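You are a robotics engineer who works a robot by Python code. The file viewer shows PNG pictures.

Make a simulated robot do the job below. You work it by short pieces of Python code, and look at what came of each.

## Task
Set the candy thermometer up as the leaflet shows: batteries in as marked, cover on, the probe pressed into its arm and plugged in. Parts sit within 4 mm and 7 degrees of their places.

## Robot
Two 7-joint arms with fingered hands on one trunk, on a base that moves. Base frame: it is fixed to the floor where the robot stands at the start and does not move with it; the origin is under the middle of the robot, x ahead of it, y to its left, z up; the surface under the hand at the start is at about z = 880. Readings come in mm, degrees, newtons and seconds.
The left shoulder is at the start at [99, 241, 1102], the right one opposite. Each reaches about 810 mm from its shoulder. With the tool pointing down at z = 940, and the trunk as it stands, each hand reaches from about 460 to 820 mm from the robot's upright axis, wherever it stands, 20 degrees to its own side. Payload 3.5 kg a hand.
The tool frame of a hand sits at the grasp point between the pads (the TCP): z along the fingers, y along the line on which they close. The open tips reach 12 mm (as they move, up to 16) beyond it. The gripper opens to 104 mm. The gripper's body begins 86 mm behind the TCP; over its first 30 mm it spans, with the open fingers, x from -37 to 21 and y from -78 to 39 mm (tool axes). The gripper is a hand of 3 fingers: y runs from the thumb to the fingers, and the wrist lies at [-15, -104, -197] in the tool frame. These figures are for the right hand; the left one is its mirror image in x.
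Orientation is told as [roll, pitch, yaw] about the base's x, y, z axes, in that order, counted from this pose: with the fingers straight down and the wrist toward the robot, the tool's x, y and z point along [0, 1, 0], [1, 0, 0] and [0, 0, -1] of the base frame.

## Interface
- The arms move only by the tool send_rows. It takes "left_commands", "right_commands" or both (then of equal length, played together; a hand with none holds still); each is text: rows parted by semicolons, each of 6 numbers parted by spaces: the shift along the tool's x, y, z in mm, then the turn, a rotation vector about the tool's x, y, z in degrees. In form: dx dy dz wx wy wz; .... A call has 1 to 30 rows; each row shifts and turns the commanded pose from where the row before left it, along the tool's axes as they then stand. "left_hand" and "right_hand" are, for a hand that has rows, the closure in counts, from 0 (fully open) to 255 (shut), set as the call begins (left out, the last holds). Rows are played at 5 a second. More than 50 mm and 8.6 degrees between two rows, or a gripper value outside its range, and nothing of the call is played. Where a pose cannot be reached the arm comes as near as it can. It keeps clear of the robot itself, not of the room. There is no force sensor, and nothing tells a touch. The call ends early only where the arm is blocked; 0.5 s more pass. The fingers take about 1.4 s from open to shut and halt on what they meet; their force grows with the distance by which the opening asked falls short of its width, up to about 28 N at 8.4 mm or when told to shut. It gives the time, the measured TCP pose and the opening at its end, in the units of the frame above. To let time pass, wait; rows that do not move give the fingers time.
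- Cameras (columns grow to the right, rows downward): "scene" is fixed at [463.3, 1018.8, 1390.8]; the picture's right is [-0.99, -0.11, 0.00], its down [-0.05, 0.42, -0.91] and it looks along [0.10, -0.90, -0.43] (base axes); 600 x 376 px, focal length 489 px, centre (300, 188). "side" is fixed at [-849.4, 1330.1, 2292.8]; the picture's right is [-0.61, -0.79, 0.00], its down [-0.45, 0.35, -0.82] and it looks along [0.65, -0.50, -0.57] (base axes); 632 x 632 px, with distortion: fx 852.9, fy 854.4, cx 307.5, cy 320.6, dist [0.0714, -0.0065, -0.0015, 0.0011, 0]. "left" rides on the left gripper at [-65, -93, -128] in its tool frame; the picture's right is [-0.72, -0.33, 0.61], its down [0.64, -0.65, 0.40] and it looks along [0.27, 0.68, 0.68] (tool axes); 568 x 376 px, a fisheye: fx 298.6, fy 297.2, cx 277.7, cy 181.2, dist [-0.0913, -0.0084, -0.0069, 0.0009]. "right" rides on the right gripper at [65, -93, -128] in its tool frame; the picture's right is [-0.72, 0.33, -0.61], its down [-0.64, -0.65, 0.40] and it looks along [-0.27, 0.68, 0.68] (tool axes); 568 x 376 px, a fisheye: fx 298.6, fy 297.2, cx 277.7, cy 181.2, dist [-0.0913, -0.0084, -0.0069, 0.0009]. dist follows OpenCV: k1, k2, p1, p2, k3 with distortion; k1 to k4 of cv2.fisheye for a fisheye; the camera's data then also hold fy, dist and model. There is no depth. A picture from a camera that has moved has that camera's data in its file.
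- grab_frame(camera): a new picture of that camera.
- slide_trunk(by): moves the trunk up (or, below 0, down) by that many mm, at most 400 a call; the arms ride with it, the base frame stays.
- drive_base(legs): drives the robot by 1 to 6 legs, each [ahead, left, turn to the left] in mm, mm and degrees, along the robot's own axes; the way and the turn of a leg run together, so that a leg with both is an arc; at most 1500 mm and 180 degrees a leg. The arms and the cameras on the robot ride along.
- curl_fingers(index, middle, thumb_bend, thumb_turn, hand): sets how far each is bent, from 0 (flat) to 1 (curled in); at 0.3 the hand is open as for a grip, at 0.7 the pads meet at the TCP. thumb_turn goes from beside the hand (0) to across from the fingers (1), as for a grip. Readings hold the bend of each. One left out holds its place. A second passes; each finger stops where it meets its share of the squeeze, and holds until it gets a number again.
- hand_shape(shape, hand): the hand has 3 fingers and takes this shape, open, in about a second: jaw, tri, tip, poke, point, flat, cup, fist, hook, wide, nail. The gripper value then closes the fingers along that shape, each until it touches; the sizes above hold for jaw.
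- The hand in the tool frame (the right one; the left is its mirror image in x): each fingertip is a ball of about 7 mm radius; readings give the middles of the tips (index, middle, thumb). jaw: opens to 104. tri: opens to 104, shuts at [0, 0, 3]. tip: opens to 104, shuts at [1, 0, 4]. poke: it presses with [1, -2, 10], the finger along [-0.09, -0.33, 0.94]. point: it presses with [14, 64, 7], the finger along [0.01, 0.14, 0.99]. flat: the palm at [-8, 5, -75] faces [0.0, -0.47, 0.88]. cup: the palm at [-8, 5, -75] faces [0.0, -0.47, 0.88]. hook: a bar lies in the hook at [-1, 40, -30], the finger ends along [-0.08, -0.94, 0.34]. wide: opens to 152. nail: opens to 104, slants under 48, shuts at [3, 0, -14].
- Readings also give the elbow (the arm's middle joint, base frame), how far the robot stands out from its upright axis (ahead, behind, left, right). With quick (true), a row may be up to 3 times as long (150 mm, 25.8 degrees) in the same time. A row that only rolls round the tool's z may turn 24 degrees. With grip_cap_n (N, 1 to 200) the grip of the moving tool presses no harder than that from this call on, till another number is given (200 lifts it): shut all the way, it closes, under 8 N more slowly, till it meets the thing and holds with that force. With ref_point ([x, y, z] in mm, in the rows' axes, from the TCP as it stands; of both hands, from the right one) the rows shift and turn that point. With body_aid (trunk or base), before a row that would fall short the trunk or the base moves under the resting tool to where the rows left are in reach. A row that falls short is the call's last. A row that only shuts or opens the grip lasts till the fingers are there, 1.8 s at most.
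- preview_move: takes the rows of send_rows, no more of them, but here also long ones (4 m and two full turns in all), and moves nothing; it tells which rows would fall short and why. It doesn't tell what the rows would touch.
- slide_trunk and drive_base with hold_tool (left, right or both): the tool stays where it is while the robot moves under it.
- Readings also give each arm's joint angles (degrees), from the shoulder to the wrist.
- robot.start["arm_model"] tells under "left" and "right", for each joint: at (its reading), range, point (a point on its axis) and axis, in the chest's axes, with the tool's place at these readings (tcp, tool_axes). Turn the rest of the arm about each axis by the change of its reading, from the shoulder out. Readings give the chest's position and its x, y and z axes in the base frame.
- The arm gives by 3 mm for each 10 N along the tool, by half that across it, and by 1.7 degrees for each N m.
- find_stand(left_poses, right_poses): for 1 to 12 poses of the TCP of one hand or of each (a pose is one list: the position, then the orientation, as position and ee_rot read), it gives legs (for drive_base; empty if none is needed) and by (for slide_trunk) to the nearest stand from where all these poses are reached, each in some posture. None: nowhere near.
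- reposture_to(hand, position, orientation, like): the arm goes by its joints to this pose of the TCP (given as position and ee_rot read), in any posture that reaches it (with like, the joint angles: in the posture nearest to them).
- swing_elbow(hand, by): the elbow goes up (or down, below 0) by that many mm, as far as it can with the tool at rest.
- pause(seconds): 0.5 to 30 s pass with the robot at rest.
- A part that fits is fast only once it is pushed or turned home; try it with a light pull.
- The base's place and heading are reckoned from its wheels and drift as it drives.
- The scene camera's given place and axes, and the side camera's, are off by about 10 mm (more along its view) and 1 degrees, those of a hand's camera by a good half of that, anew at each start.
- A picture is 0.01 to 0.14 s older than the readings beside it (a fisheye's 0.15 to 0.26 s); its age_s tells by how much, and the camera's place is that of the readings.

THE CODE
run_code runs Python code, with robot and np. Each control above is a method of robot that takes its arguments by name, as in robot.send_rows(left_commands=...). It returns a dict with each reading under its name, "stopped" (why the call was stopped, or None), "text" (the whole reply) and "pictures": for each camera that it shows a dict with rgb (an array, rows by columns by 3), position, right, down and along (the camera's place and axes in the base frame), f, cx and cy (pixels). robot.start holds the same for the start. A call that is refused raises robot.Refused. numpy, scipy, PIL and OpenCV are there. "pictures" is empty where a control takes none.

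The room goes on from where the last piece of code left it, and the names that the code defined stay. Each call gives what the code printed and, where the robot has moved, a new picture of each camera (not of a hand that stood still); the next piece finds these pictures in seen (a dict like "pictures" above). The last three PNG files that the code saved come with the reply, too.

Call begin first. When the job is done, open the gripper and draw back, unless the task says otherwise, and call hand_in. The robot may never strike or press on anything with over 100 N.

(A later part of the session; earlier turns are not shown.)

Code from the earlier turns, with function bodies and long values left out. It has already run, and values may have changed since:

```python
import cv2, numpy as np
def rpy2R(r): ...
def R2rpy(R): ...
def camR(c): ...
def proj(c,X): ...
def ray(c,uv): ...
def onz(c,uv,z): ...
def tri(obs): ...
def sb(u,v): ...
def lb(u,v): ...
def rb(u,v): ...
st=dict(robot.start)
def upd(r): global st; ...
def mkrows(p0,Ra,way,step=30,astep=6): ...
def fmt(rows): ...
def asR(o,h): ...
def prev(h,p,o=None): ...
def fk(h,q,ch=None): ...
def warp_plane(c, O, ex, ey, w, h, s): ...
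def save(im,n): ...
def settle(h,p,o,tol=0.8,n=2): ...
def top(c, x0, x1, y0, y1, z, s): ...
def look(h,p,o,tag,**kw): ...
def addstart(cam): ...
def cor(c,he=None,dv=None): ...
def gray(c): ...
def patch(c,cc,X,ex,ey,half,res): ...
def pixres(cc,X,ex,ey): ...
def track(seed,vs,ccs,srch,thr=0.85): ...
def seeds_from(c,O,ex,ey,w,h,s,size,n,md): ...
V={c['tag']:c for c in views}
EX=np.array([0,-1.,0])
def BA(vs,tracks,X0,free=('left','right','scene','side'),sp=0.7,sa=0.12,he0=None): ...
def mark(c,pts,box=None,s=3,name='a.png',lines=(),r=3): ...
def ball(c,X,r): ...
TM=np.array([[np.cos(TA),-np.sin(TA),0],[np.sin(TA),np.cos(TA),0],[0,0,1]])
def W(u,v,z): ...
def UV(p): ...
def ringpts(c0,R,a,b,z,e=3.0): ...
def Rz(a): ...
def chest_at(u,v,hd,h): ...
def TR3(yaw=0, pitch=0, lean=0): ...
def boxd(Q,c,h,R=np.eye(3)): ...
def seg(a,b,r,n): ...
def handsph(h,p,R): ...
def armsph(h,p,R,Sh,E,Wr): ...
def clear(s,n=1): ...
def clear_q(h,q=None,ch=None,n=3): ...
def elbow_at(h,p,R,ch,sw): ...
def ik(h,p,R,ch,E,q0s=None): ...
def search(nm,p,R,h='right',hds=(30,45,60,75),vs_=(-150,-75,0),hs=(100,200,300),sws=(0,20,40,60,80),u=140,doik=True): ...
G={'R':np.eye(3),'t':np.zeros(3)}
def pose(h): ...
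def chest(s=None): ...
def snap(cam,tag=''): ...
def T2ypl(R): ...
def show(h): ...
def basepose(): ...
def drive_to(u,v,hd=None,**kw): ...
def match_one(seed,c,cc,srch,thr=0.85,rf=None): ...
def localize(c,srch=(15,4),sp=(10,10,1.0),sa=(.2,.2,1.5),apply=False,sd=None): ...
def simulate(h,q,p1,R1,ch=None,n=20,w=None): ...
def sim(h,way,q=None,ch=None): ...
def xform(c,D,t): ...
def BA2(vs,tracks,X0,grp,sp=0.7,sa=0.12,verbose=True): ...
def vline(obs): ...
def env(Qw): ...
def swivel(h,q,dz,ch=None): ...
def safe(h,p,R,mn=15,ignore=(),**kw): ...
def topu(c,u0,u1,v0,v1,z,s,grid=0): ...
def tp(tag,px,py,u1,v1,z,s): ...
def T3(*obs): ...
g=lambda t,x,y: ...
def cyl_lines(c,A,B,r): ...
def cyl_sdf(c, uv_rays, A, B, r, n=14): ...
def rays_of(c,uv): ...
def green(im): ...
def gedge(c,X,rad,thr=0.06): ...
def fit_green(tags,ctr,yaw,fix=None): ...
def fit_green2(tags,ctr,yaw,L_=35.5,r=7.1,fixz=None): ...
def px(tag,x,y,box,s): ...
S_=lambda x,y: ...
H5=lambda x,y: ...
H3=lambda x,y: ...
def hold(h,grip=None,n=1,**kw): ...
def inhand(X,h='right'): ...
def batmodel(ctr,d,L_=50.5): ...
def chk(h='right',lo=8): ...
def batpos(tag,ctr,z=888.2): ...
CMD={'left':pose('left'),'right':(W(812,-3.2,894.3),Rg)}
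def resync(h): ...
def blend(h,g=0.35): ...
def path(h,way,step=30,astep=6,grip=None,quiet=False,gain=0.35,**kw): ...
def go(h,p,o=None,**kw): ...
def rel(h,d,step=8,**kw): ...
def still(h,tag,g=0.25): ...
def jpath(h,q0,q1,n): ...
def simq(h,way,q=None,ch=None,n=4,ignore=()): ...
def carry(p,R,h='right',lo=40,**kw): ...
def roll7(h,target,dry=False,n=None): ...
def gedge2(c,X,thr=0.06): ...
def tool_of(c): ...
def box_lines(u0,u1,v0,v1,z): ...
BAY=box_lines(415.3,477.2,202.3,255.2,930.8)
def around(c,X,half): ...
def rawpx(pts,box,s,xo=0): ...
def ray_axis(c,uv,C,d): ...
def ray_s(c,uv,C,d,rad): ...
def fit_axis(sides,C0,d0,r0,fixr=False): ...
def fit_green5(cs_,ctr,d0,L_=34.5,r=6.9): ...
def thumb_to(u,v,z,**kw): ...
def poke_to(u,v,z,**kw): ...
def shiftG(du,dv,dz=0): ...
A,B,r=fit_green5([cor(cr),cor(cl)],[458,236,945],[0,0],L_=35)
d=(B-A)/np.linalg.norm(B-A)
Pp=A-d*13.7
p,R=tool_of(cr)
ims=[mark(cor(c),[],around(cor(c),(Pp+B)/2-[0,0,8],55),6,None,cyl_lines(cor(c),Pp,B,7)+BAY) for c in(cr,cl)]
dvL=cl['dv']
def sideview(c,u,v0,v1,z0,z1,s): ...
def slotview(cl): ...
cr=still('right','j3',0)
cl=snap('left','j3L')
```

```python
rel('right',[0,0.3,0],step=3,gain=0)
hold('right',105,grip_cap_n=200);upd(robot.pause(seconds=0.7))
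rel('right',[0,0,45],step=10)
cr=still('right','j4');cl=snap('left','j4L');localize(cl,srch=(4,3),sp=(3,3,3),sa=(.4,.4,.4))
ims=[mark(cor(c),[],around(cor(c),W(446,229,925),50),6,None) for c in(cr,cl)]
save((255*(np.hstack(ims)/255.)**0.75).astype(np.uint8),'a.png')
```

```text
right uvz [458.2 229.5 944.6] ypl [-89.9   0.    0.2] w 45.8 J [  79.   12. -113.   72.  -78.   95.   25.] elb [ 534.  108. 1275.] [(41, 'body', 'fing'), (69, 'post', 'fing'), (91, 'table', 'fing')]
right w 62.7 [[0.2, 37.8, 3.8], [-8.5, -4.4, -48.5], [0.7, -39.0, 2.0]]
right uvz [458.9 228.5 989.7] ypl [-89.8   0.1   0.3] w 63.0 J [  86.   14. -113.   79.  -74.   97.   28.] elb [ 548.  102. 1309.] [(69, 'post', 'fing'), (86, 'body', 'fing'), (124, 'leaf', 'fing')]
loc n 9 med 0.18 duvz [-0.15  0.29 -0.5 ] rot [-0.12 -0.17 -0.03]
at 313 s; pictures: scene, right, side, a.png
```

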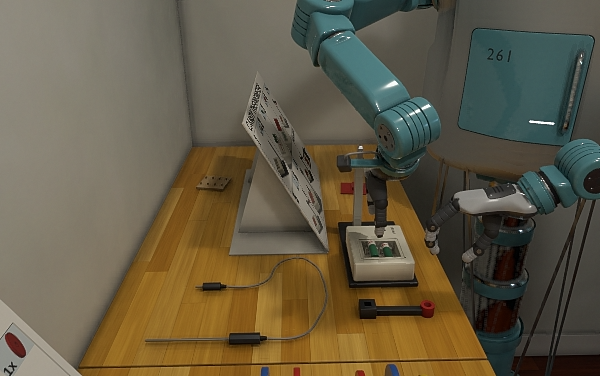

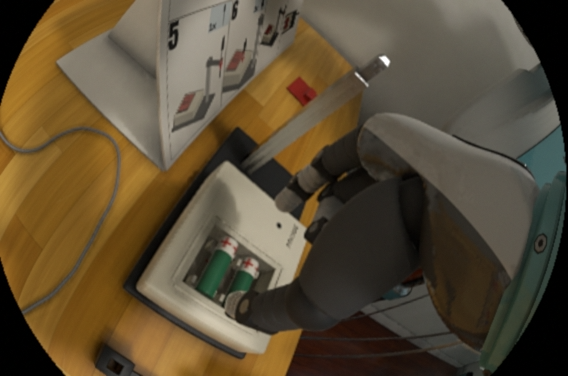

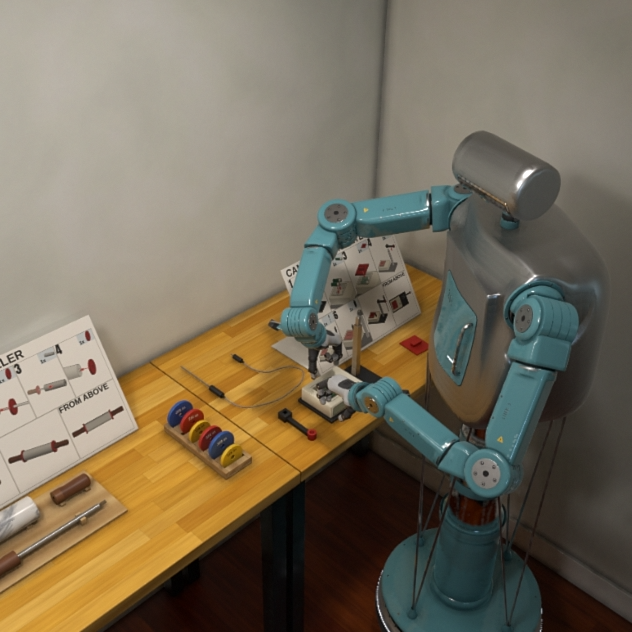

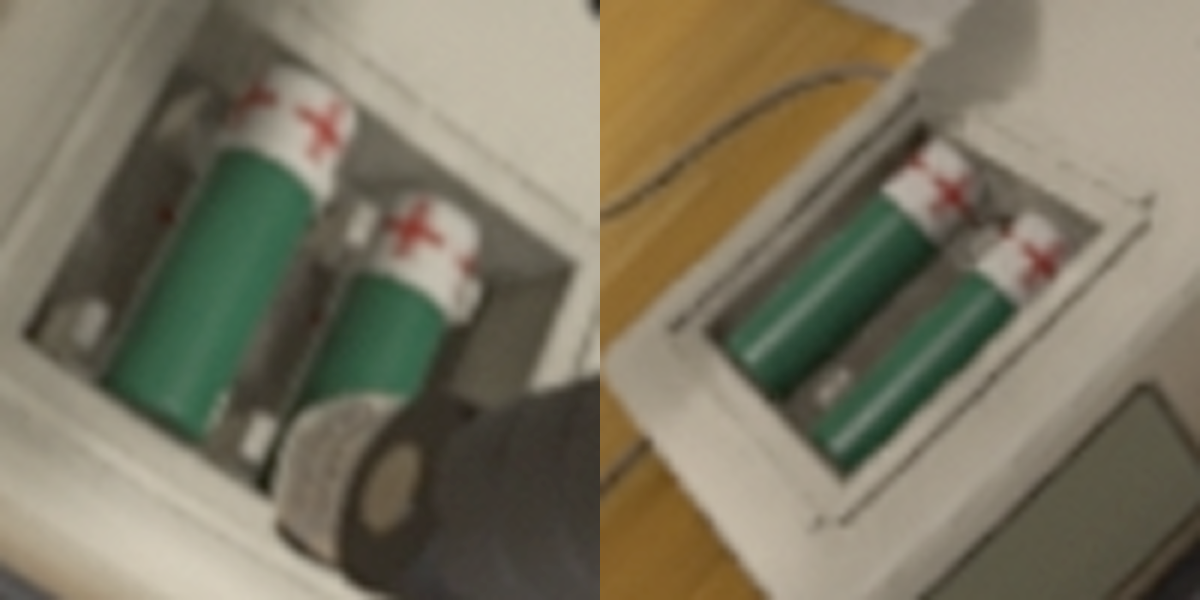

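```python
localize(cr,srch=(4,3),sp=(1.5,1.5,1.5),sa=(.2,.2,.2))
A,B,r=fit_green5([cor(cr),cor(cl)],[458,236,926],[0,0],L_=35)
upd(robot.hand_shape(shape='poke',hand='right'));upd(robot.pause(seconds=1));print(st['right_fingertips'])
tipI=np.array([2,0.5,3.4]);Rp=TR3(285,-5,0);OFF=np.zeros(3)
poke_to(458.3,229,975,step=10);poke_to(458.3,229,946,step=6)
cr=still('right','j5');cl=snap('left','j5L');localize(cl,srch=(4,3),sp=(3,3,3),sa=(.4,.4,.4));localize(cr,srch=(4,3),sp=(1.5,1.5,1.5),sa=(.2,.2,.2))
p,R=tool_of(cr);t=p+R@np.array(st['right_fingertips'][0]);print(UV(t),st['right_fingertips'][0]);cs=snap('scene','j5S')
ims=[mark(cor(c),[],around(cor(c),W(450,229,935),hf),440/2/hf,None,BAY+[ball(cor(c),t,6)]) for c,hf in((cr,55),(cl,55),(cs,22))]
save((255*(np.hstack(ims)/255.)**0.75).astype(np.uint8),'a.png')
```

```text
loc n 12 med 0.13 duvz [ 0.53 -0.74  0.81] rot [0.36 0.07 0.01]
[458.61 236.21 928.58  -0.02   0.01] med 0.2
[[1.9, 1.3, 3.5], [-9.9, -4.5, -47.4], [6.1, -3.4, -40.6]]
right uvz [456.8 228.6 977.7] ypl [-75.1  -5.1  -0. ] w 0.0 J [  84.    8. -116.   75.  -78.  102.   17.] elb [ 522.  125. 1301.] [(71, 'body', 'fing'), (74, 'post', 'fing'), (115, 'leaf', 'fing')]
right uvz [455.9 229.4 949.6] ypl [-75.2  -5.1   0. ] w 0.0 J [  81.    6. -118.   70.  -80.  100.   15.] elb [ 514.  127. 1278.] [(44, 'body', 'fing'), (74, 'post', 'fing'), (94, 'table', 'fing')]
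loc n 9 med 0.15 duvz [-0.34  0.27 -0.19] rot [-0.08 -0.07 -0.06]
loc n 11 med 0.20 duvz [-0.08  0.99 -0.86] rot [ 0.24  0.12 -0.07]
[458.  229.3 945.4] [1.9, 1.3, 3.5]
at 324 s; pictures: scene, right, side, a.png
```

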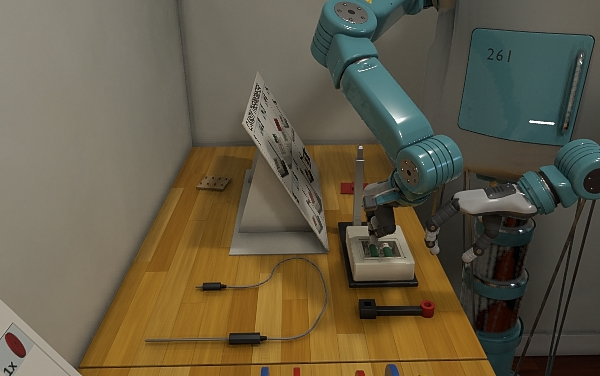

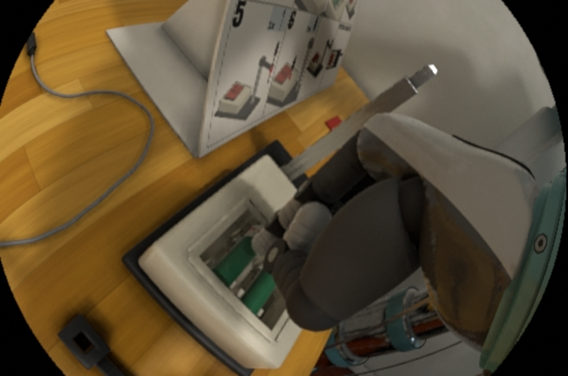

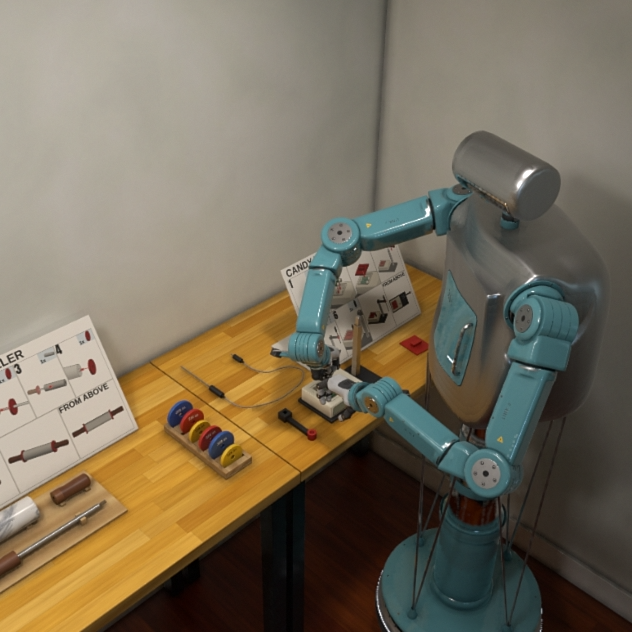

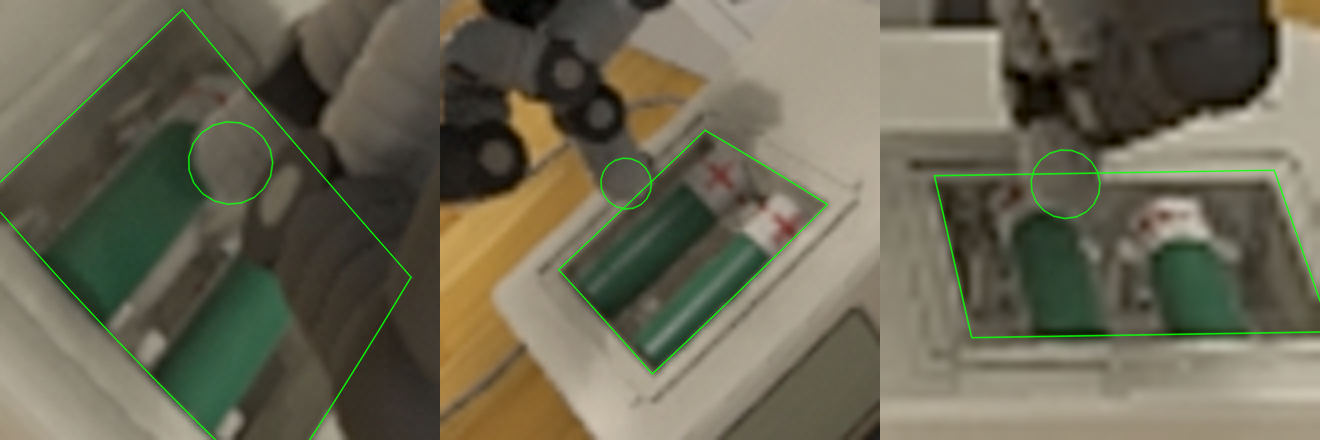

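```python
ims=[];dvL=cl['dv']
for z in(938,934,931,928):
    poke_to(458.5,229,z,step=2,gain=0);c=snap('left','q%g'%z);c['dv']=dvL;print(st['right_fingertips'][0],UV(pose('right')[0]-CMD['right'][0]))
    ims.append(mark(cor(c),[],around(cor(c),W(448,229,930),42),4,None,BAY))
save((255*(np.hstack(ims)/255.)**0.75).astype(np.uint8),'a.png')
```

```text
right uvz [456.6 228.6 943.2] ypl [-75.4  -5.3   0.1] w 0.0 J [  80.    6. -118.   69.  -80.   99.   15.] elb [ 513.  127. 1276.] [(36, 'body', 'fing'), (73, 'post', 'fing'), (86, 'table', 'fing')]
[1.9, 1.3, 3.5] [ 0.2 -0.7  1.9]
right uvz [456.7 230.  940.4] ypl [-75.2  -5.4   0. ] w 0.0 J [  80.    6. -118.   68.  -80.   99.   14.] elb [ 510.  125. 1272.] [(33, 'body', 'fing'), (73, 'post', 'fing'), (83, 'table', 'fing')]
[1.9, 1.3, 3.5] [0.4 0.7 3.1]
  off by [-0.4  0.3  5.4]
right uvz [456.  229.6 939.7] ypl [-75.2  -5.   -0.1] w 0.0 J [  79.    6. -118.   68.  -81.   99.   14.] elb [ 511.  126. 1272.] [(31, 'body', 'fing'), (74, 'post', 'fing'), (81, 'table', 'fing')]
[0.9, 0.2, 2.4] [-0.4  0.3  5.4]
  off by [ 0.3 -0.8  6.5]
right uvz [456.7 228.5 937.8] ypl [-75.2  -4.9  -0. ] w 0.0 J [  79.    6. -118.   68.  -81.   99.   14.] elb [ 509.  129. 1273.] [(29, 'body', 'fing'), (74, 'post', 'fing'), (79, 'table', 'fing')]
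[0.9, 0.2, 2.4] [ 0.3 -0.8  6.5]
at 331 s; pictures: scene, right, side, a.png
```

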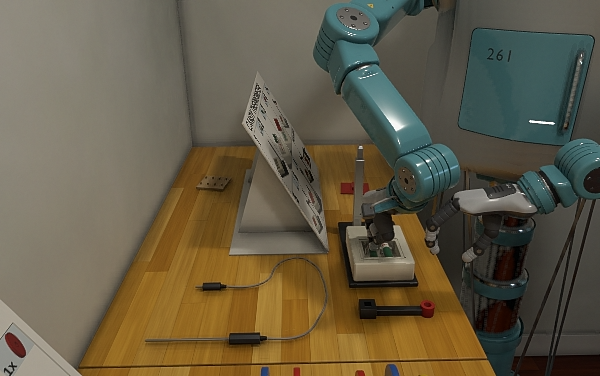

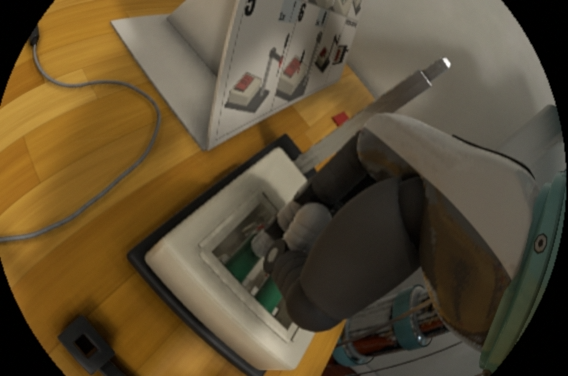

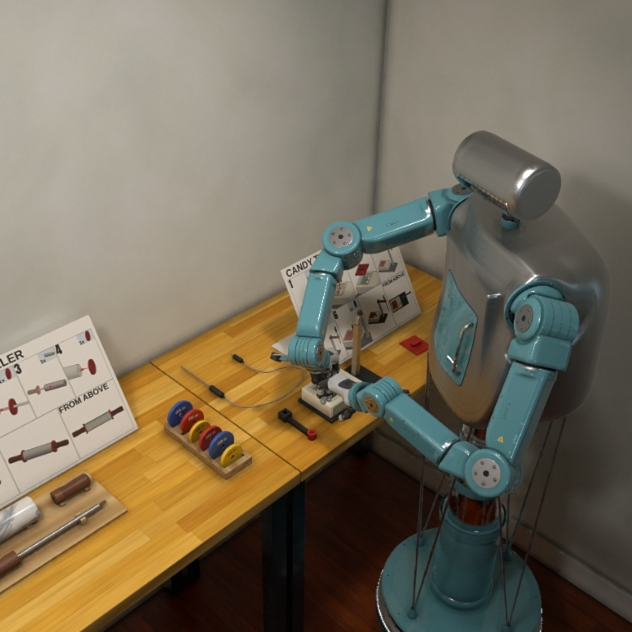

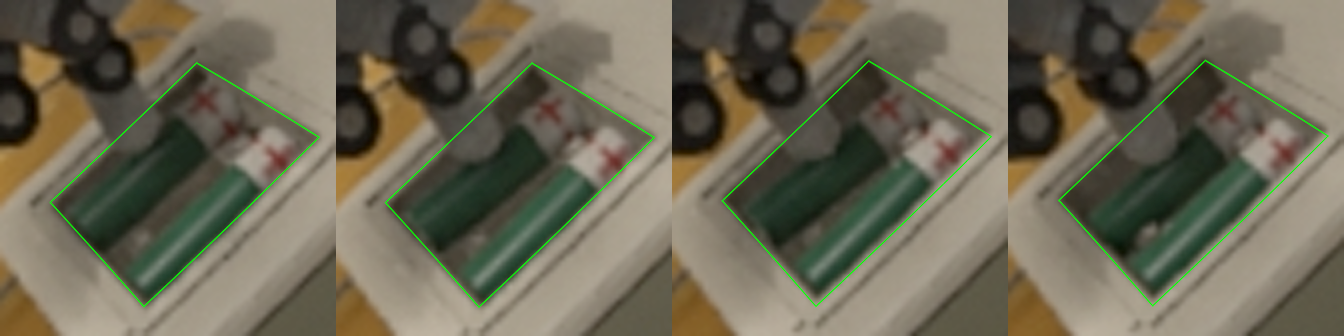

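```python
ims=[]
for z in(926,924):
    poke_to(458.5,229,z,step=2,gain=0);c=snap('left','q%g'%z);c['dv']=dvL;print(st['right_fingertips'][0],UV(pose('right')[0]-CMD['right'][0]))
poke_to(458.5,229,945,step=5,gain=0);poke_to(458.5,229,985,step=15)
safe('right',W(470,205,1000),TR3(285,10,0),step=15)
cr=still('right','j6');cl=snap('left','j6L');localize(cl,srch=(4,3),sp=(3,3,3),sa=(.4,.4,.4));localize(cr,srch=(4,3),sp=(1.5,1.5,1.5),sa=(.2,.2,.2))
for u in(433.9,458.4):A,B,r=fit_green5([cor(cr),cor(cl)],[u,236,921],[0,0],L_=35)
M=lambda c:cyl_lines(c,W(433.9,204.5,920.3),W(433.9,253.5,920.3),7)+cyl_lines(c,W(458.4,204.5,920.3),W(458.4,253.5,920.3),7)
ims=[mark(cor(c),[],around(cor(c),W(446,229,925),45),7,None,M(cor(c))) for c in(cr,cl)]
save((255*(np.hstack(ims)/255.)**0.75).astype(np.uint8),'a.png')
```

```text
off by [ 0.4 -0.7  8. ]
right uvz [456.8 228.6 937.3] ypl [-75.2  -5.   -0.1] w 0.0 J [  79.    6. -118.   68.  -81.   99.   14.] elb [ 509.  126. 1274.] [(29, 'body', 'fing'), (74, 'post', 'fing'), (79, 'table', 'fing')]
[0.9, 0.2, 2.4] [ 0.4 -0.7  8. ]
  off by [ 0.4 -0.6 10.1]
right uvz [456.8 228.7 937.4] ypl [-75.2  -5.    0. ] w 0.0 J [  79.    6. -118.   68.  -81.   99.   14.] elb [ 509.  126. 1274.] [(29, 'body', 'fing'), (74, 'post', 'fing'), (79, 'table', 'fing')]
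[0.9, 0.2, 2.4] [ 0.4 -0.6 10.1]
right uvz [456.2 230.  950.4] ypl [-75.2  -4.7  -0.2] w 0.0 J [  81.    7. -117.   70.  -80.  100.   15.] elb [ 515.  125. 1281.] [(43, 'body', 'fing'), (75, 'post', 'fing'), (93, 'table', 'fing')]
right uvz [455.7 231.4 990.1] ypl [-75.2  -4.7  -0.2] w 0.0 J [  85.    9. -115.   76.  -78.  103.   18.] elb [ 529.  121. 1307.] [(75, 'post', 'fing'), (84, 'body', 'fing'), (121, 'leaf', 'fing')]
right uvz [ 469.6  206.  1001.1] ypl [-74.9  10.1  -0. ] w 0.0 J [  90.   25. -114.  101.  -85.   90.   25.] elb [ 589.   63. 1331.] [(37, 'post', 'fing'), (91, 'body', 'fing'), (105, 'leaf', 'fing')]
loc n 11 med 0.40 duvz [-0.43  0.28 -0.86] rot [-0.24 -0.02 -0.08]
loc n 17 med 0.20 duvz [ 1.47 -0.98 -1.01] rot [ 0.07  0.07 -0.1 ]
[435.77 236.4  928.76   0.02   0.12] med 0.7
[457.92 235.1  917.35   0.01  -0.01] med 0.63
at 337 s; pictures: scene, right, side, a.png
```

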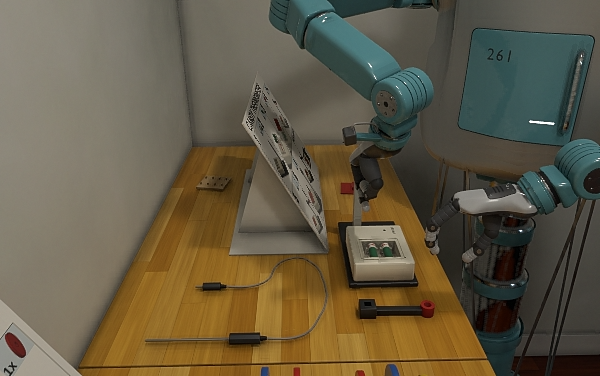

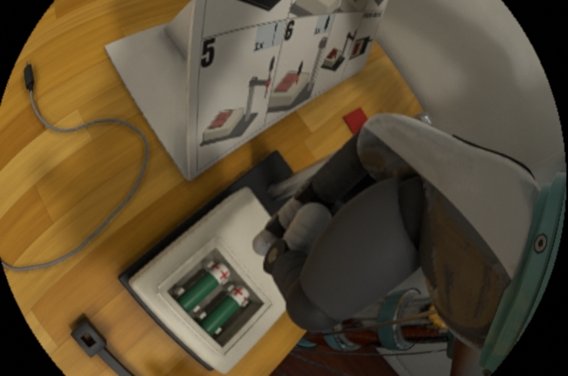

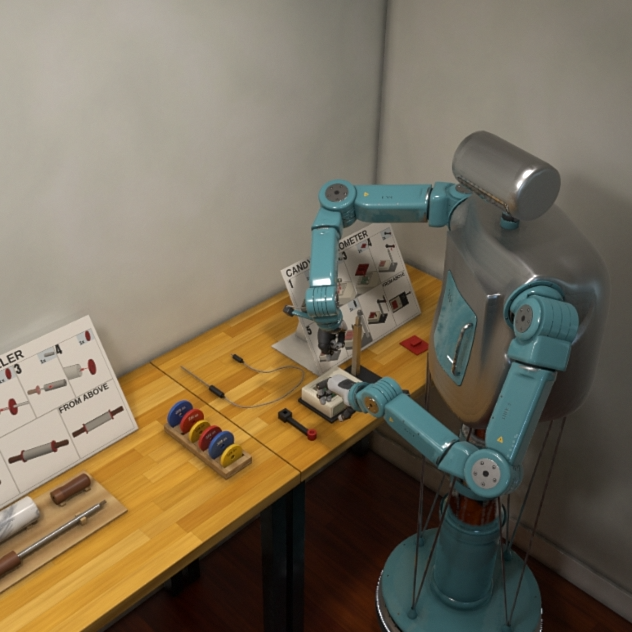

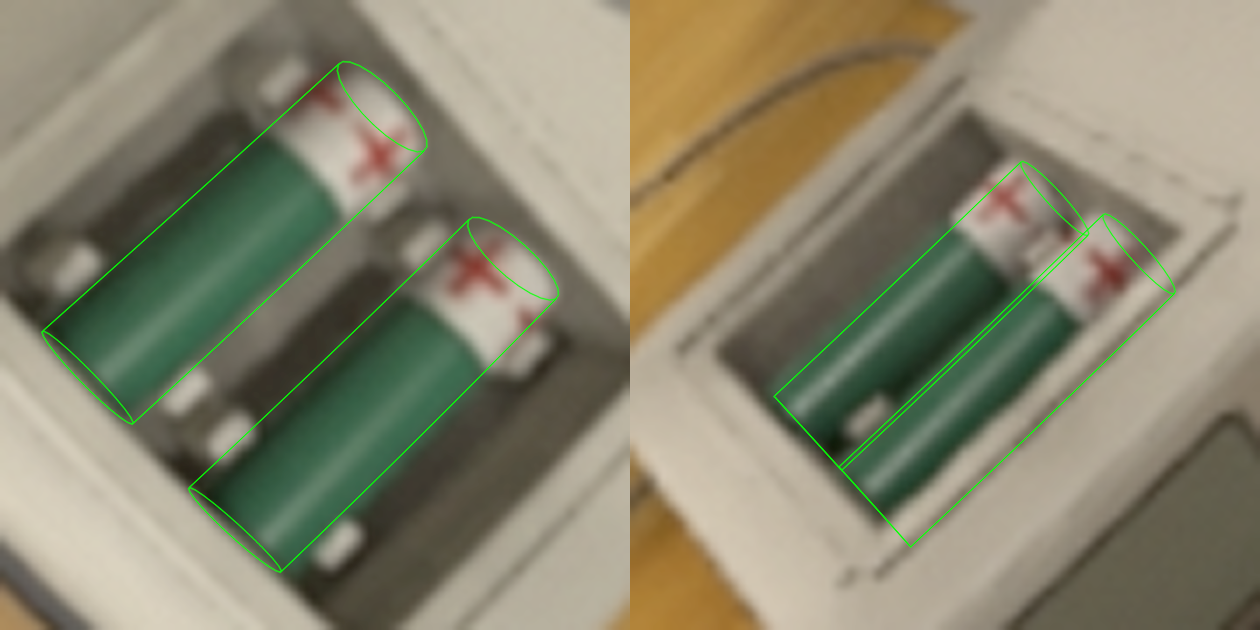

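```python
poke_to(433.8,229,975,step=15);poke_to(433.8,229,944,step=8)
for z in(933,929,925):
    poke_to(433.8,229,z,step=2,gain=0);print(st['right_fingertips'][0],UV(pose('right')[0]-CMD['right'][0]))
poke_to(433.8,229,945,step=5,gain=0);poke_to(440,229,1000,step=15)
cl=snap('left','j7L');localize(cl,srch=(4,3),sp=(3,3,3),sa=(.4,.4,.4))
save((255*(mark(cor(cl),[],around(cor(cl),W(446,229,925),45),7,None,M(cor(cl)))/255.)**0.75).astype(np.uint8),'a.png')
save(topu(cor(V['start_right']),400,500,-190,-85,884,7,10),'b.png')
```

```text
right uvz [431.  227.6 978.3] ypl [-75.   -5.   -0.3] w 0.0 J [  83.    6. -115.   76.  -77.  102.   21.] elb [ 514.  130. 1296.] [(72, 'body', 'fing'), (76, 'post', 'fing'), (122, 'table', 'fing')]
right uvz [432.1 227.2 946.8] ypl [-74.9  -5.2   0.3] w 0.0 J [  80.    4. -117.   71.  -80.  100.   19.] elb [ 506.  130. 1275.] [(39, 'body', 'fing'), (77, 'post', 'fing'), (89, 'table', 'fing')]
right uvz [431.9 229.3 936.9] ypl [-75.   -5.1   0.4] w 0.0 J [  78.    3. -117.   69.  -80.   99.   18.] elb [ 501.  131. 1270.] [(31, 'body', 'fing'), (78, 'post', 'fing'), (81, 'table', 'fing')]
[1.6, 0.9, 3.4] [0.2 0.1 0.6]
  off by [0.2 0.3 4.2]
right uvz [431.8 229.5 936.5] ypl [-74.9  -5.3   0.4] w 0.0 J [  78.    3. -117.   69.  -80.  100.   18.] elb [ 499.  134. 1271.] [(30, 'body', 'fing'), (77, 'post', 'fing'), (80, 'table', 'fing')]
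[2.3, 0.1, 2.9] [0.2 0.3 4.2]
  off by [-0.  -0.3  9.2]
right uvz [431.7 228.9 937.5] ypl [-75.   -5.4   0.5] w 0.0 J [  78.    3. -117.   68.  -81.  100.   18.] elb [ 497.  132. 1265.] [(28, 'body', 'fing'), (78, 'table', 'fing'), (79, 'post', 'fing')]
[2.3, 0.1, 2.9] [-0.  -0.3  9.2]
right uvz [430.6 230.4 947.3] ypl [-75.   -4.9  -0.1] w 0.0 J [  80.    4. -116.   71.  -80.  100.   18.] elb [ 505.  131. 1276.] [(40, 'body', 'fing'), (79, 'post', 'fing'), (90, 'table', 'fing')]
right uvz [ 437.5  231.  1003.7] ypl [-75.   -4.8  -0.1] w 0.0 J [  87.    8. -114.   78.  -75.  103.   21.] elb [ 520.  124. 1313.] [(79, 'post', 'fing'), (97, 'body', 'fing'), (145, 'leaf', 'fing')]
loc n 9 med 0.32 duvz [-0.23  0.47 -0.64] rot [-0.1  -0.13 -0.08]
at 345 s; pictures: scene, right, side, a.png, b.png
```

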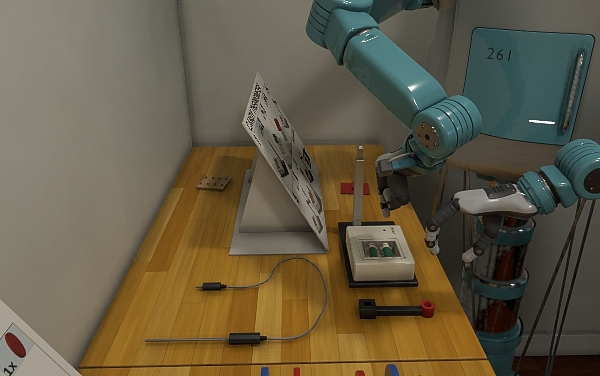

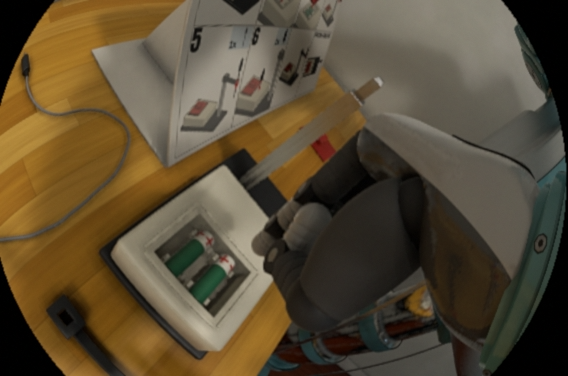

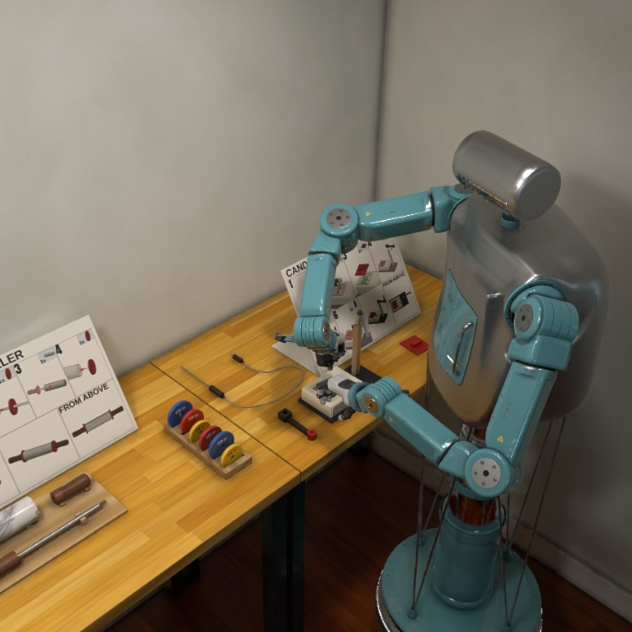

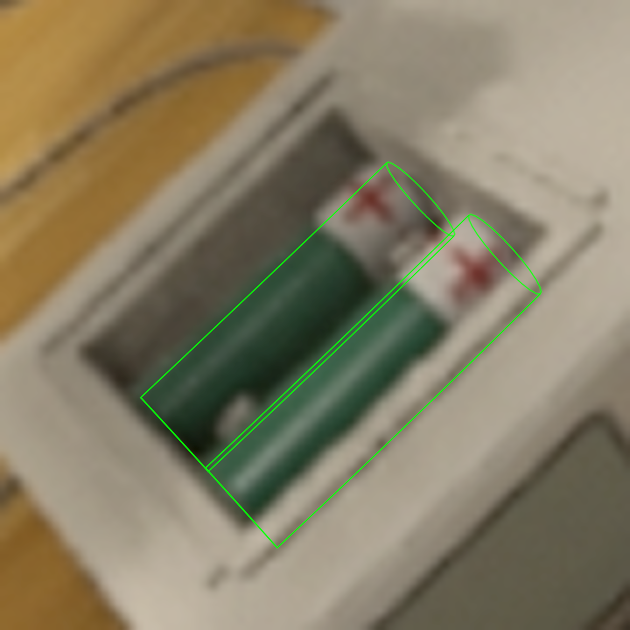

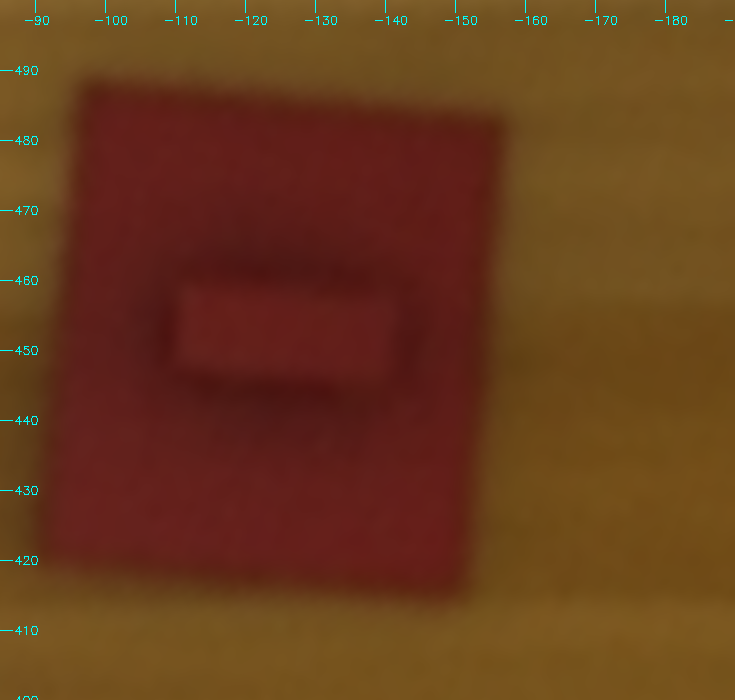

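```python
safe('right',W(450,240,1120),TR3(-60,0),step=25)
safe('right',W(470,200,1220),TR3(20,0),step=25)
upd(robot.hand_shape(shape='jaw',hand='right'));hold('right',170)
safe('left',W(250,400,1200),TR3(30,0),step=25)
drive_to(40,135,15);resync('left');resync('right');show('left');show('right')
c=still('right','k0');localize(c,srch=(15,4),sp=(8,8,1),sa=(.2,.2,1.5))
cl=snap('left','k0L');localize(cl,srch=(15,4),sp=(8,8,1),sa=(.2,.2,1.5))
```

```text
right uvz [ 448.5  240.6 1119.1] ypl [-60.1   0.   -0.1] w 0.0 J [ 105.   12. -113.   94.  -71.  106.   12.] elb [ 539.  110. 1409.] [(118, 'post', 'fing'), (182, 'leaf', 'fing'), (182, 'wedge', 'fing')]
  joints differ from the prediction by 4.595229865195336
right uvz [ 470.2  200.3 1219.8] ypl [20.   0.   0.3] w 0.0 J [ 130.   34. -113.  136.  -97.   93.  -48.] elb [ 584.  -17. 1504.] [(191, 'post', 'fing'), (198, 'wedge', 'fing'), (199, 'leaf', 'fing')]
  joints differ from the prediction by 6.380454467702776
right w 36.0 [[6.3, 24.5, 3.8], [-11.7, 25.0, 4.5], [0.1, -23.9, 1.7]]
left uvz [ 251.2  400.4 1199.7] ypl [29.5  0.1 -0.3] w 43.5 J [  55.   32.  -37.  132.   52. -107.   40.] elb [ -47.  433. 1212.] [(347, 'body', 'fing'), (349, 'table', 'fing'), (381, 'wedge', 'fing')]
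  joints differ from the prediction by 5.467452104790802
base [ 41.  132.7  14.8] [470.0, 240.0, 460.0, 457.0]
left uvz [ 400.8  356.2 1198.1] ypl [-10.7   0.1  -0.3] w 43.5 J [  55.   32.  -37.  132.   52. -107.   40.] elb [ 194.  572. 1212.] [(251, 'wedge', 'fing'), (281, 'post', 'fing'), (291, 'table', 'elbow')]
right uvz [ 437.7   62.2 1219.7] ypl [-20.3   0.    0.1] w 36.0 J [ 130.   34. -112.  136.  -96.   93.  -48.] elb [ 384. -178. 1504.] [(176, 'post', 'fing'), (211, 'rwall', 'elbow'), (222, 'leaf', 'fing')]
loc n 53 med 0.10 duvz [ 0.18 -2.01  0.27] rot [ 0.14 -0.02 -0.2 ]
loc n 45 med 0.12 duvz [ 1.28 -2.12 -1.06] rot [ 0.07  0.07 -0.13]
at 359 s; pictures: scene, right, left, side
```

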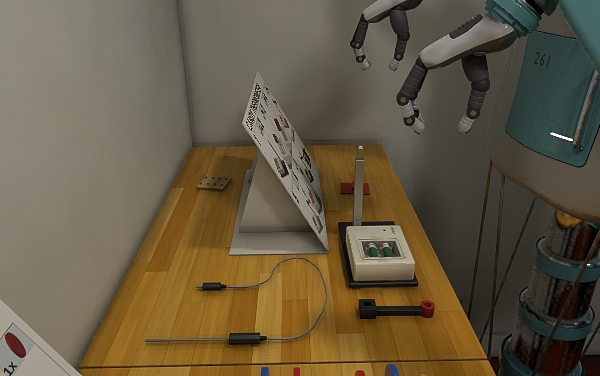

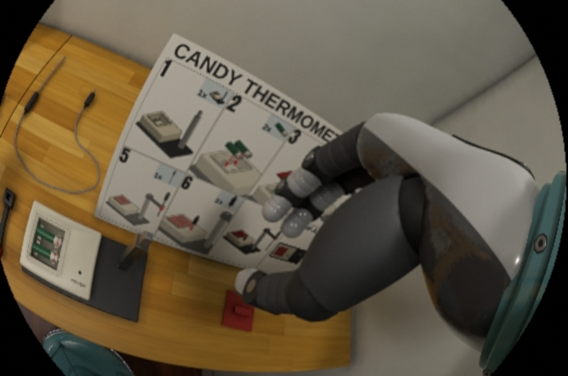

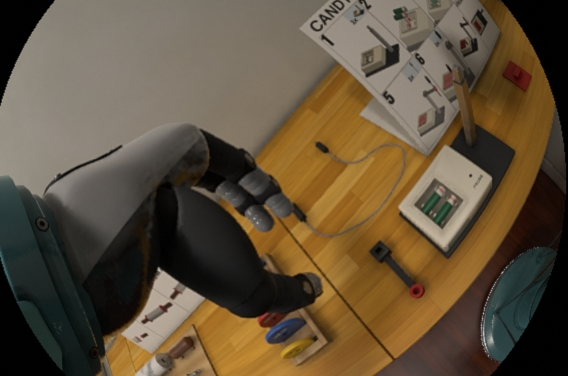

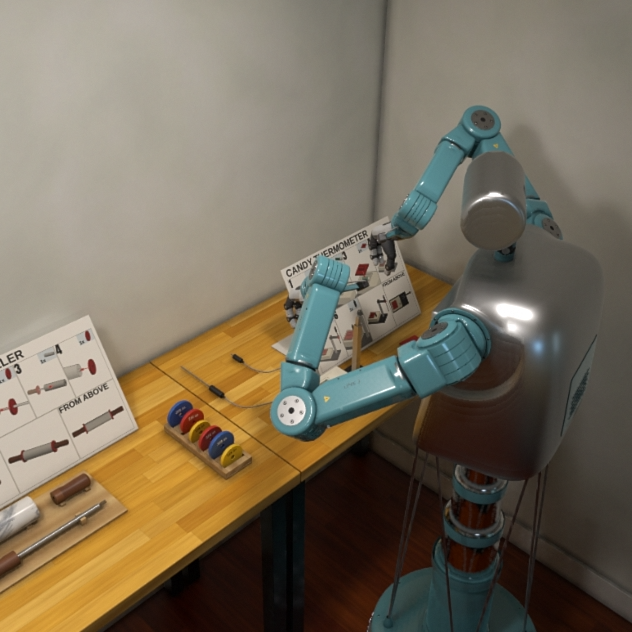

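```python
shiftG(0.7,-2.0)
q=sim('right',[(W(445,-20,1130),TR3(-10,0)),(W(450,-80,1000),TR3(-5,0)),(W(451,-124,940),TR3(-5,0)),(W(451,-124,895),TR3(-5,0))])
```

```text
sim [ 445.  -20. 1130.] [ 123.   55. -131.  144. -127.   85.  -59.] err 28 elb [ 367. -275. 1434.] min (114, 'rwall', 'elbow') end [(114, 'rwall', 'elbow'), (134, 'post', 'fing')]
 sim [ 450.  -80. 1000.] [ 105.   64. -147.  139. -163.   71.  -61.] err 5 elb [ 347. -313. 1361.] min (76, 'rwall', 'elbow') end [(76, 'rwall', 'elbow'), (102, 'leaf', 'fing')]
 sim [ 451. -124.  940.] [  89.   72. -140.  130. -164.   63.  -63.] err 50 elb [ 317. -337. 1324.] min (52, 'rwall', 'elbow') end [(52, 'rwall', 'elbow'), (69, 'table', 'fing')]
 sim [ 451. -124.  895.] [  73.   68. -130.  123. -164.   62.  -60.] err 73 elb [ 323. -326. 1292.] min (20, 'table', 'fing') end [(20, 'table', 'fing'), (63, 'rwall', 'elbow')]
at 359 s; pictures: none, as the robot has not moved
```

```python
way=[(W(470,-20,1130),TR3(-5,0)),(W(451,-100,980),TR3(-5,0)),(W(451,-124,895),TR3(-5,0))]
for (u,v,hd) in((41,133,15),(-40,150,10),(-60,150,5)):
    ch=chest_at(u,v,hd,250)
    for dz in(-60,-120):
        print(u,v,hd,dz);q=simulate('right',st['right_joint angles'],W(470,60,1220),TR3(-15,0),ch)[-1][0];q=swivel('right',q,dz,ch);sim('right',way,q,ch)
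```

```text
41 133 15 -60
 sim [ 470.  -20. 1130.] [ 104.   65. -109.  144. -131.   88.  -77.] err 0 elb [ 355. -302. 1375.] min (87, 'rwall', 'elbow') end [(87, 'rwall', 'elbow'), (132, 'post', 'fing')]
 sim [ 451. -100.  980.] [  83.   76. -126.  136. -164.   69.  -72.] err 17 elb [ 304. -342. 1322.] min (47, 'rwall', 'elbow') end [(47, 'rwall', 'elbow'), (95, 'leaf', 'fing')]
 sim [ 451. -124.  895.] [  65.   71. -121.  123. -164.   61.  -64.] err 75 elb [ 310. -331. 1285.] min (19, 'table', 'fing') end [(19, 'table', 'fing'), (58, 'rwall', 'elbow')]
41 133 15 -120
 sim [ 470.  -20. 1130.] [  85.   66.  -89.  144. -133.   94.  -83.] err 0 elb [ 351. -305. 1334.] min (84, 'rwall', 'elbow') end [(84, 'rwall', 'elbow'), (132, 'post', 'fing')]
 sim [ 451. -100.  980.] [  64.   78. -105.  136. -164.   70.  -78.] err 16 elb [ 288. -349. 1304.] min (40, 'rwall', 'elbow') end [(40, 'rwall', 'elbow'), (95, 'leaf', 'fing')]
 sim [ 451. -124.  895.] [  50.   73. -103.  123. -164.   61.  -70.] err 73 elb [ 291. -339. 1271.] min (19, 'table', 'fing') end [(19, 'table', 'fing'), (50, 'rwall', 'elbow')]
-40 150 10 -60
 sim [ 470.  -20. 1130.] [ 100.   57. -105.  122. -128.   76.  -93.] err 0 elb [ 263. -283. 1372.] min (106, 'rwall', 'elbow') end [(106, 'rwall', 'elbow'), (132, 'post', 'fing')]
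 sim [ 451. -100.  980.] [  82.   66. -115.  116. -153.   57.  -86.] err 0 elb [ 225. -317. 1316.] min (72, 'rwall', 'elbow') end [(72, 'rwall', 'elbow'), (91, 'leaf', 'fing')]
 sim [ 451. -124.  895.] [  71.   61. -116.  103. -164.   47.  -77.] err 6 elb [ 231. -303. 1280.] min (39, 'table', 'fing') end [(39, 'table', 'fing'), (51, 'leaf', 'fing')]
-40 150 10 -120
 sim [ 470.  -20. 1130.] [  82.   58.  -83.  122. -132.   84. -100.] err 0 elb [ 260. -285. 1323.] min (104, 'rwall', 'elbow') end [(104, 'rwall', 'elbow'), (132, 'post', 'fing')]
 sim [ 451. -100.  980.] [  64.   68.  -92.  116. -154.   61.  -94.] err 0 elb [ 206. -323. 1285.] min (66, 'rwall', 'elbow') end [(66, 'rwall', 'elbow'), (91, 'leaf', 'fing')]
 sim [ 451. -124.  895.] [  55.   63.  -95.  103. -164.   49.  -88.] err 1 elb [ 207. -312. 1254.] min (40, 'table', 'fing') end [(40, 'table', 'fing'), (50, 'leaf', 'fing')]
-60 150 5 -60
 sim [ 470.  -20. 1130.] [  98.   48. -102.  112. -127.   73.  -98.] err 0 elb [ 238. -272. 1370.] min (117, 'rwall', 'elbow') end [(117, 'rwall', 'elbow'), (132, 'post', 'fing')]
 sim [ 451. -100.  980.] [  81.   57. -111.  107. -148.   55.  -92.] err 0 elb [ 201. -307. 1308.] min (82, 'rwall', 'elbow') end [(82, 'rwall', 'elbow'), (91, 'leaf', 'fing')]
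 sim [ 451. -124.  895.] [  70.   53. -112.   94. -159.   44.  -86.] err 0 elb [ 202. -294. 1268.] min (41, 'table', 'fing') end [(41, 'table', 'fing'), (50, 'leaf', 'fing')]
-60 150 5 -120
 sim [ 470.  -20. 1130.] [  81.   48.  -81.  112. -132.   82. -106.] err 0 elb [ 234. -273. 1315.] min (116, 'rwall', 'elbow') end [(116, 'rwall', 'elbow'), (132, 'post', 'fing')]
 sim [ 451. -100.  980.] [  64.   58.  -89.  107. -150.   60. -102.] err 0 elb [ 180. -313. 1268.] min (76, 'rwall', 'elbow') end [(76, 'rwall', 'elbow'), (91, 'leaf', 'fing')]
 sim [ 451. -124.  895.] [  56.   55.  -91.   94. -158.   48.  -98.] err 0 elb [ 176. -301. 1235.] min (41, 'table', 'fing') end [(41, 'table', 'fing'), (50, 'leaf', 'fing')]
at 359 s; pictures: none, as the robot has not moved
```

```python
drive_to(-60,160,5);upd(robot.slide_trunk(by=-90));resync('left');resync('right');show('left');show('right')
c=still('right','k1');d1=localize(c,srch=(15,4),sp=(8,8,1),sa=(.2,.2,1.5))
cl=snap('left','k1L');d2=localize(cl,srch=(15,4),sp=(8,8,1),sa=(.2,.2,1.5))
def applyG(pairs):
    # average the yaw and shift found from several views
    yaw=np.mean([d[5] for c,d in pairs]);D=Rz(yaw);t=np.mean([c['tp']+np.r_[d[:2],0]-D@c['tp'] for c,d in pairs],0)
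    G['R']=D@G['R'];G['t']=D@G['t']+t
    for h in CMD:CMD[h]=(D@CMD[h][0]+t,D@CMD[h][1])
applyG([(c,d1),(cl,d2)]);print(basepose())
for dz in(0,-60):
    q=swivel('right',st['right_joint angles'],dz);sim('right',[(W(440,-40,1100),TR3(-5,0)),(W(451,-100,980),TR3(-5,0)),(W(451,-124,895),TR3(-5,0))],q)
```

```text
base [-57.9 159.1   5.1] [470.0, 240.0, 460.0, 456.0]
left uvz [ 330.9  319.1 1110.7] ypl [-20.4   0.   -0.3] w 43.5 J [  58.   33.  -37.  135.   53. -108.   44.] elb [ 178.  572. 1123.] [(213, 'body', 'fing'), (221, 'table', 'elbow'), (223, 'post', 'fing')]
right uvz [ 317.1   22.5 1130.8] ypl [-30.1  -0.2   0.3] w 36.0 J [ 111.   38.  -89.  139. -101.  113.  -48.] elb [ 272. -215. 1332.] [(160, 'post', 'fing'), (176, 'rwall', 'elbow'), (265, 'body', 'fing')]
loc n 46 med 0.09 duvz [ 0.53 -0.15 -0.42] rot [ 0.05  0.2  -0.15]
loc n 25 med 0.12 duvz [0.81 0.47 0.83] rot [-0.09 -0.16 -0.15]
[-57.2 160.3   5. ]
 sim [ 440.  -40. 1100.] [ 105.   58.  -95.  124. -119.   82. -102.] err 0 elb [ 215. -299. 1292.] min (90, 'rwall', 'elbow') end [(90, 'rwall', 'elbow'), (135, 'post', 'fing')]
 sim [ 451. -100.  980.] [  92.   66. -103.  119. -136.   64. -102.] err 0 elb [ 185. -324. 1247.] min (65, 'rwall', 'elbow') end [(65, 'rwall', 'elbow'), (91, 'leaf', 'fing')]
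 sim [ 451. -124.  895.] [  81.   64. -107.  111. -148.   53.  -97.] err 0 elb [ 184. -321. 1217.] min (41, 'table', 'fing') end [(41, 'table', 'fing'), (50, 'leaf', 'fing')]
 sim [ 440.  -40. 1100.] [ 100.   58.  -88.  124. -121.   84. -103.] err 0 elb [ 217. -299. 1278.] min (90, 'rwall', 'elbow') end [(90, 'rwall', 'elbow'), (135, 'post', 'fing')]
 sim [ 451. -100.  980.] [  86.   66.  -96.  119. -137.   66. -104.] err 0 elb [ 182. -325. 1236.] min (64, 'rwall', 'elbow') end [(64, 'rwall', 'elbow'), (91, 'leaf', 'fing')]
 sim [ 451. -124.  895.] [  76.   65. -101.  111. -148.   54.  -99.] err 0 elb [ 179. -323. 1208.] min (41, 'table', 'fing') end [(41, 'table', 'fing'), (50, 'leaf', 'fing')]
at 363 s; pictures: scene, right, left, side
```

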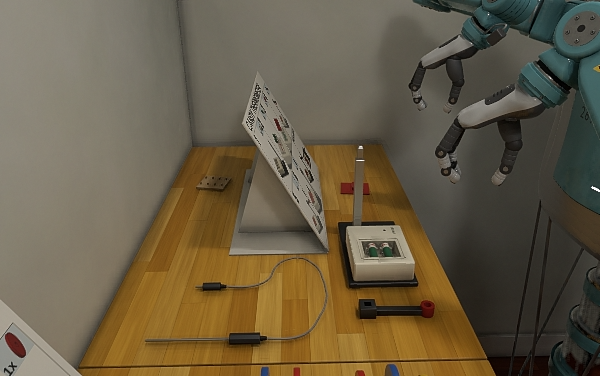

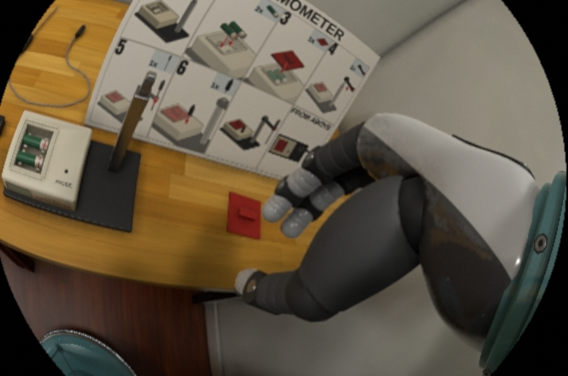

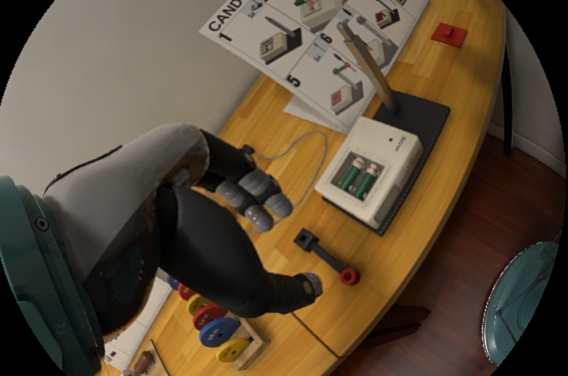

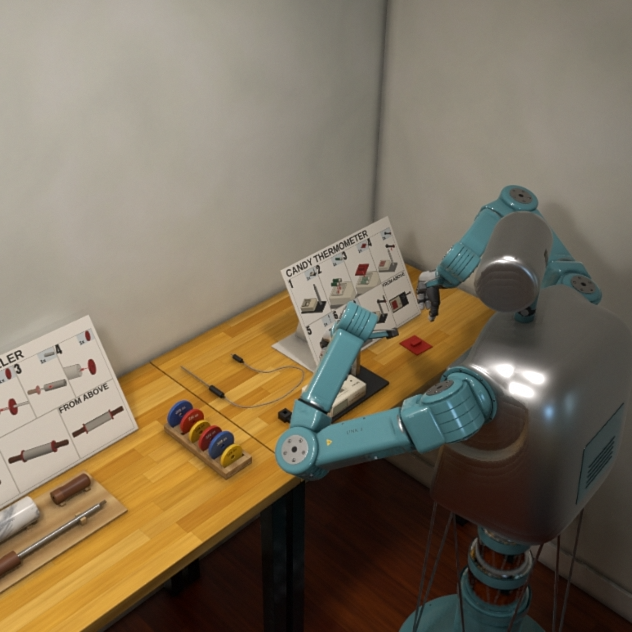

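```python
safe('right',W(440,-40,1100),TR3(-5,0),step=20)
safe('right',W(470,-130,960),TR3(-5,10),step=20);c1=still('right','c1')
safe('right',W(440,-115,935),TR3(-25,-5),step=15);c2=still('right','c2')
localize(c1,srch=(4,3),sp=(1,1,1),sa=(.15,.15,.15));localize(c2,srch=(4,3),sp=(1,1,1),sa=(.15,.15,.15))
ims=[(255*(topu(cor(c),405,500,-170,-80,884,7,10)/255.)**0.7).astype(np.uint8) for c in(c1,c2)]
save(np.hstack(ims),'a.png')
```

```text
right uvz [ 440.6  -40.4 1099.3] ypl [-4.7 -0.1 -0.1] w 36.0 J [ 110.   58. -101.  123. -119.   79. -101.] elb [ 216. -296. 1304.] [(91, 'rwall', 'elbow'), (135, 'post', 'fing'), (158, 'leaf', 'fing')]
  joints differ from the prediction by 5.822265545903463
right uvz [ 467.5 -129.4  959.5] ypl [-4.9 10.1  0. ] w 36.0 J [  94.   63. -106.  104. -120.   59. -117.] elb [ 196. -316. 1251.] [(57, 'leaf', 'fing'), (60, 'wedge', 'fing'), (74, 'rwall', 'elbow')]
right uvz [ 440.6 -114.   935.4] ypl [-25.3  -4.9   0.3] w 36.0 J [  87.   60. -110.  120. -151.   77.  -73.] elb [ 205. -308. 1229.] [(77, 'table', 'fing'), (81, 'rwall', 'elbow'), (86, 'leaf', 'fing')]
loc n 6 med 0.09 duvz [-0.34 -0.31 -2.06] rot [ 0.    0.02 -0.01]
loc n 9 med 0.09 duvz [ 1.34 -0.09 -1.6 ] rot [ 0.13  0.03 -0.08]
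at 370 s; pictures: scene, right, side, a.png
```

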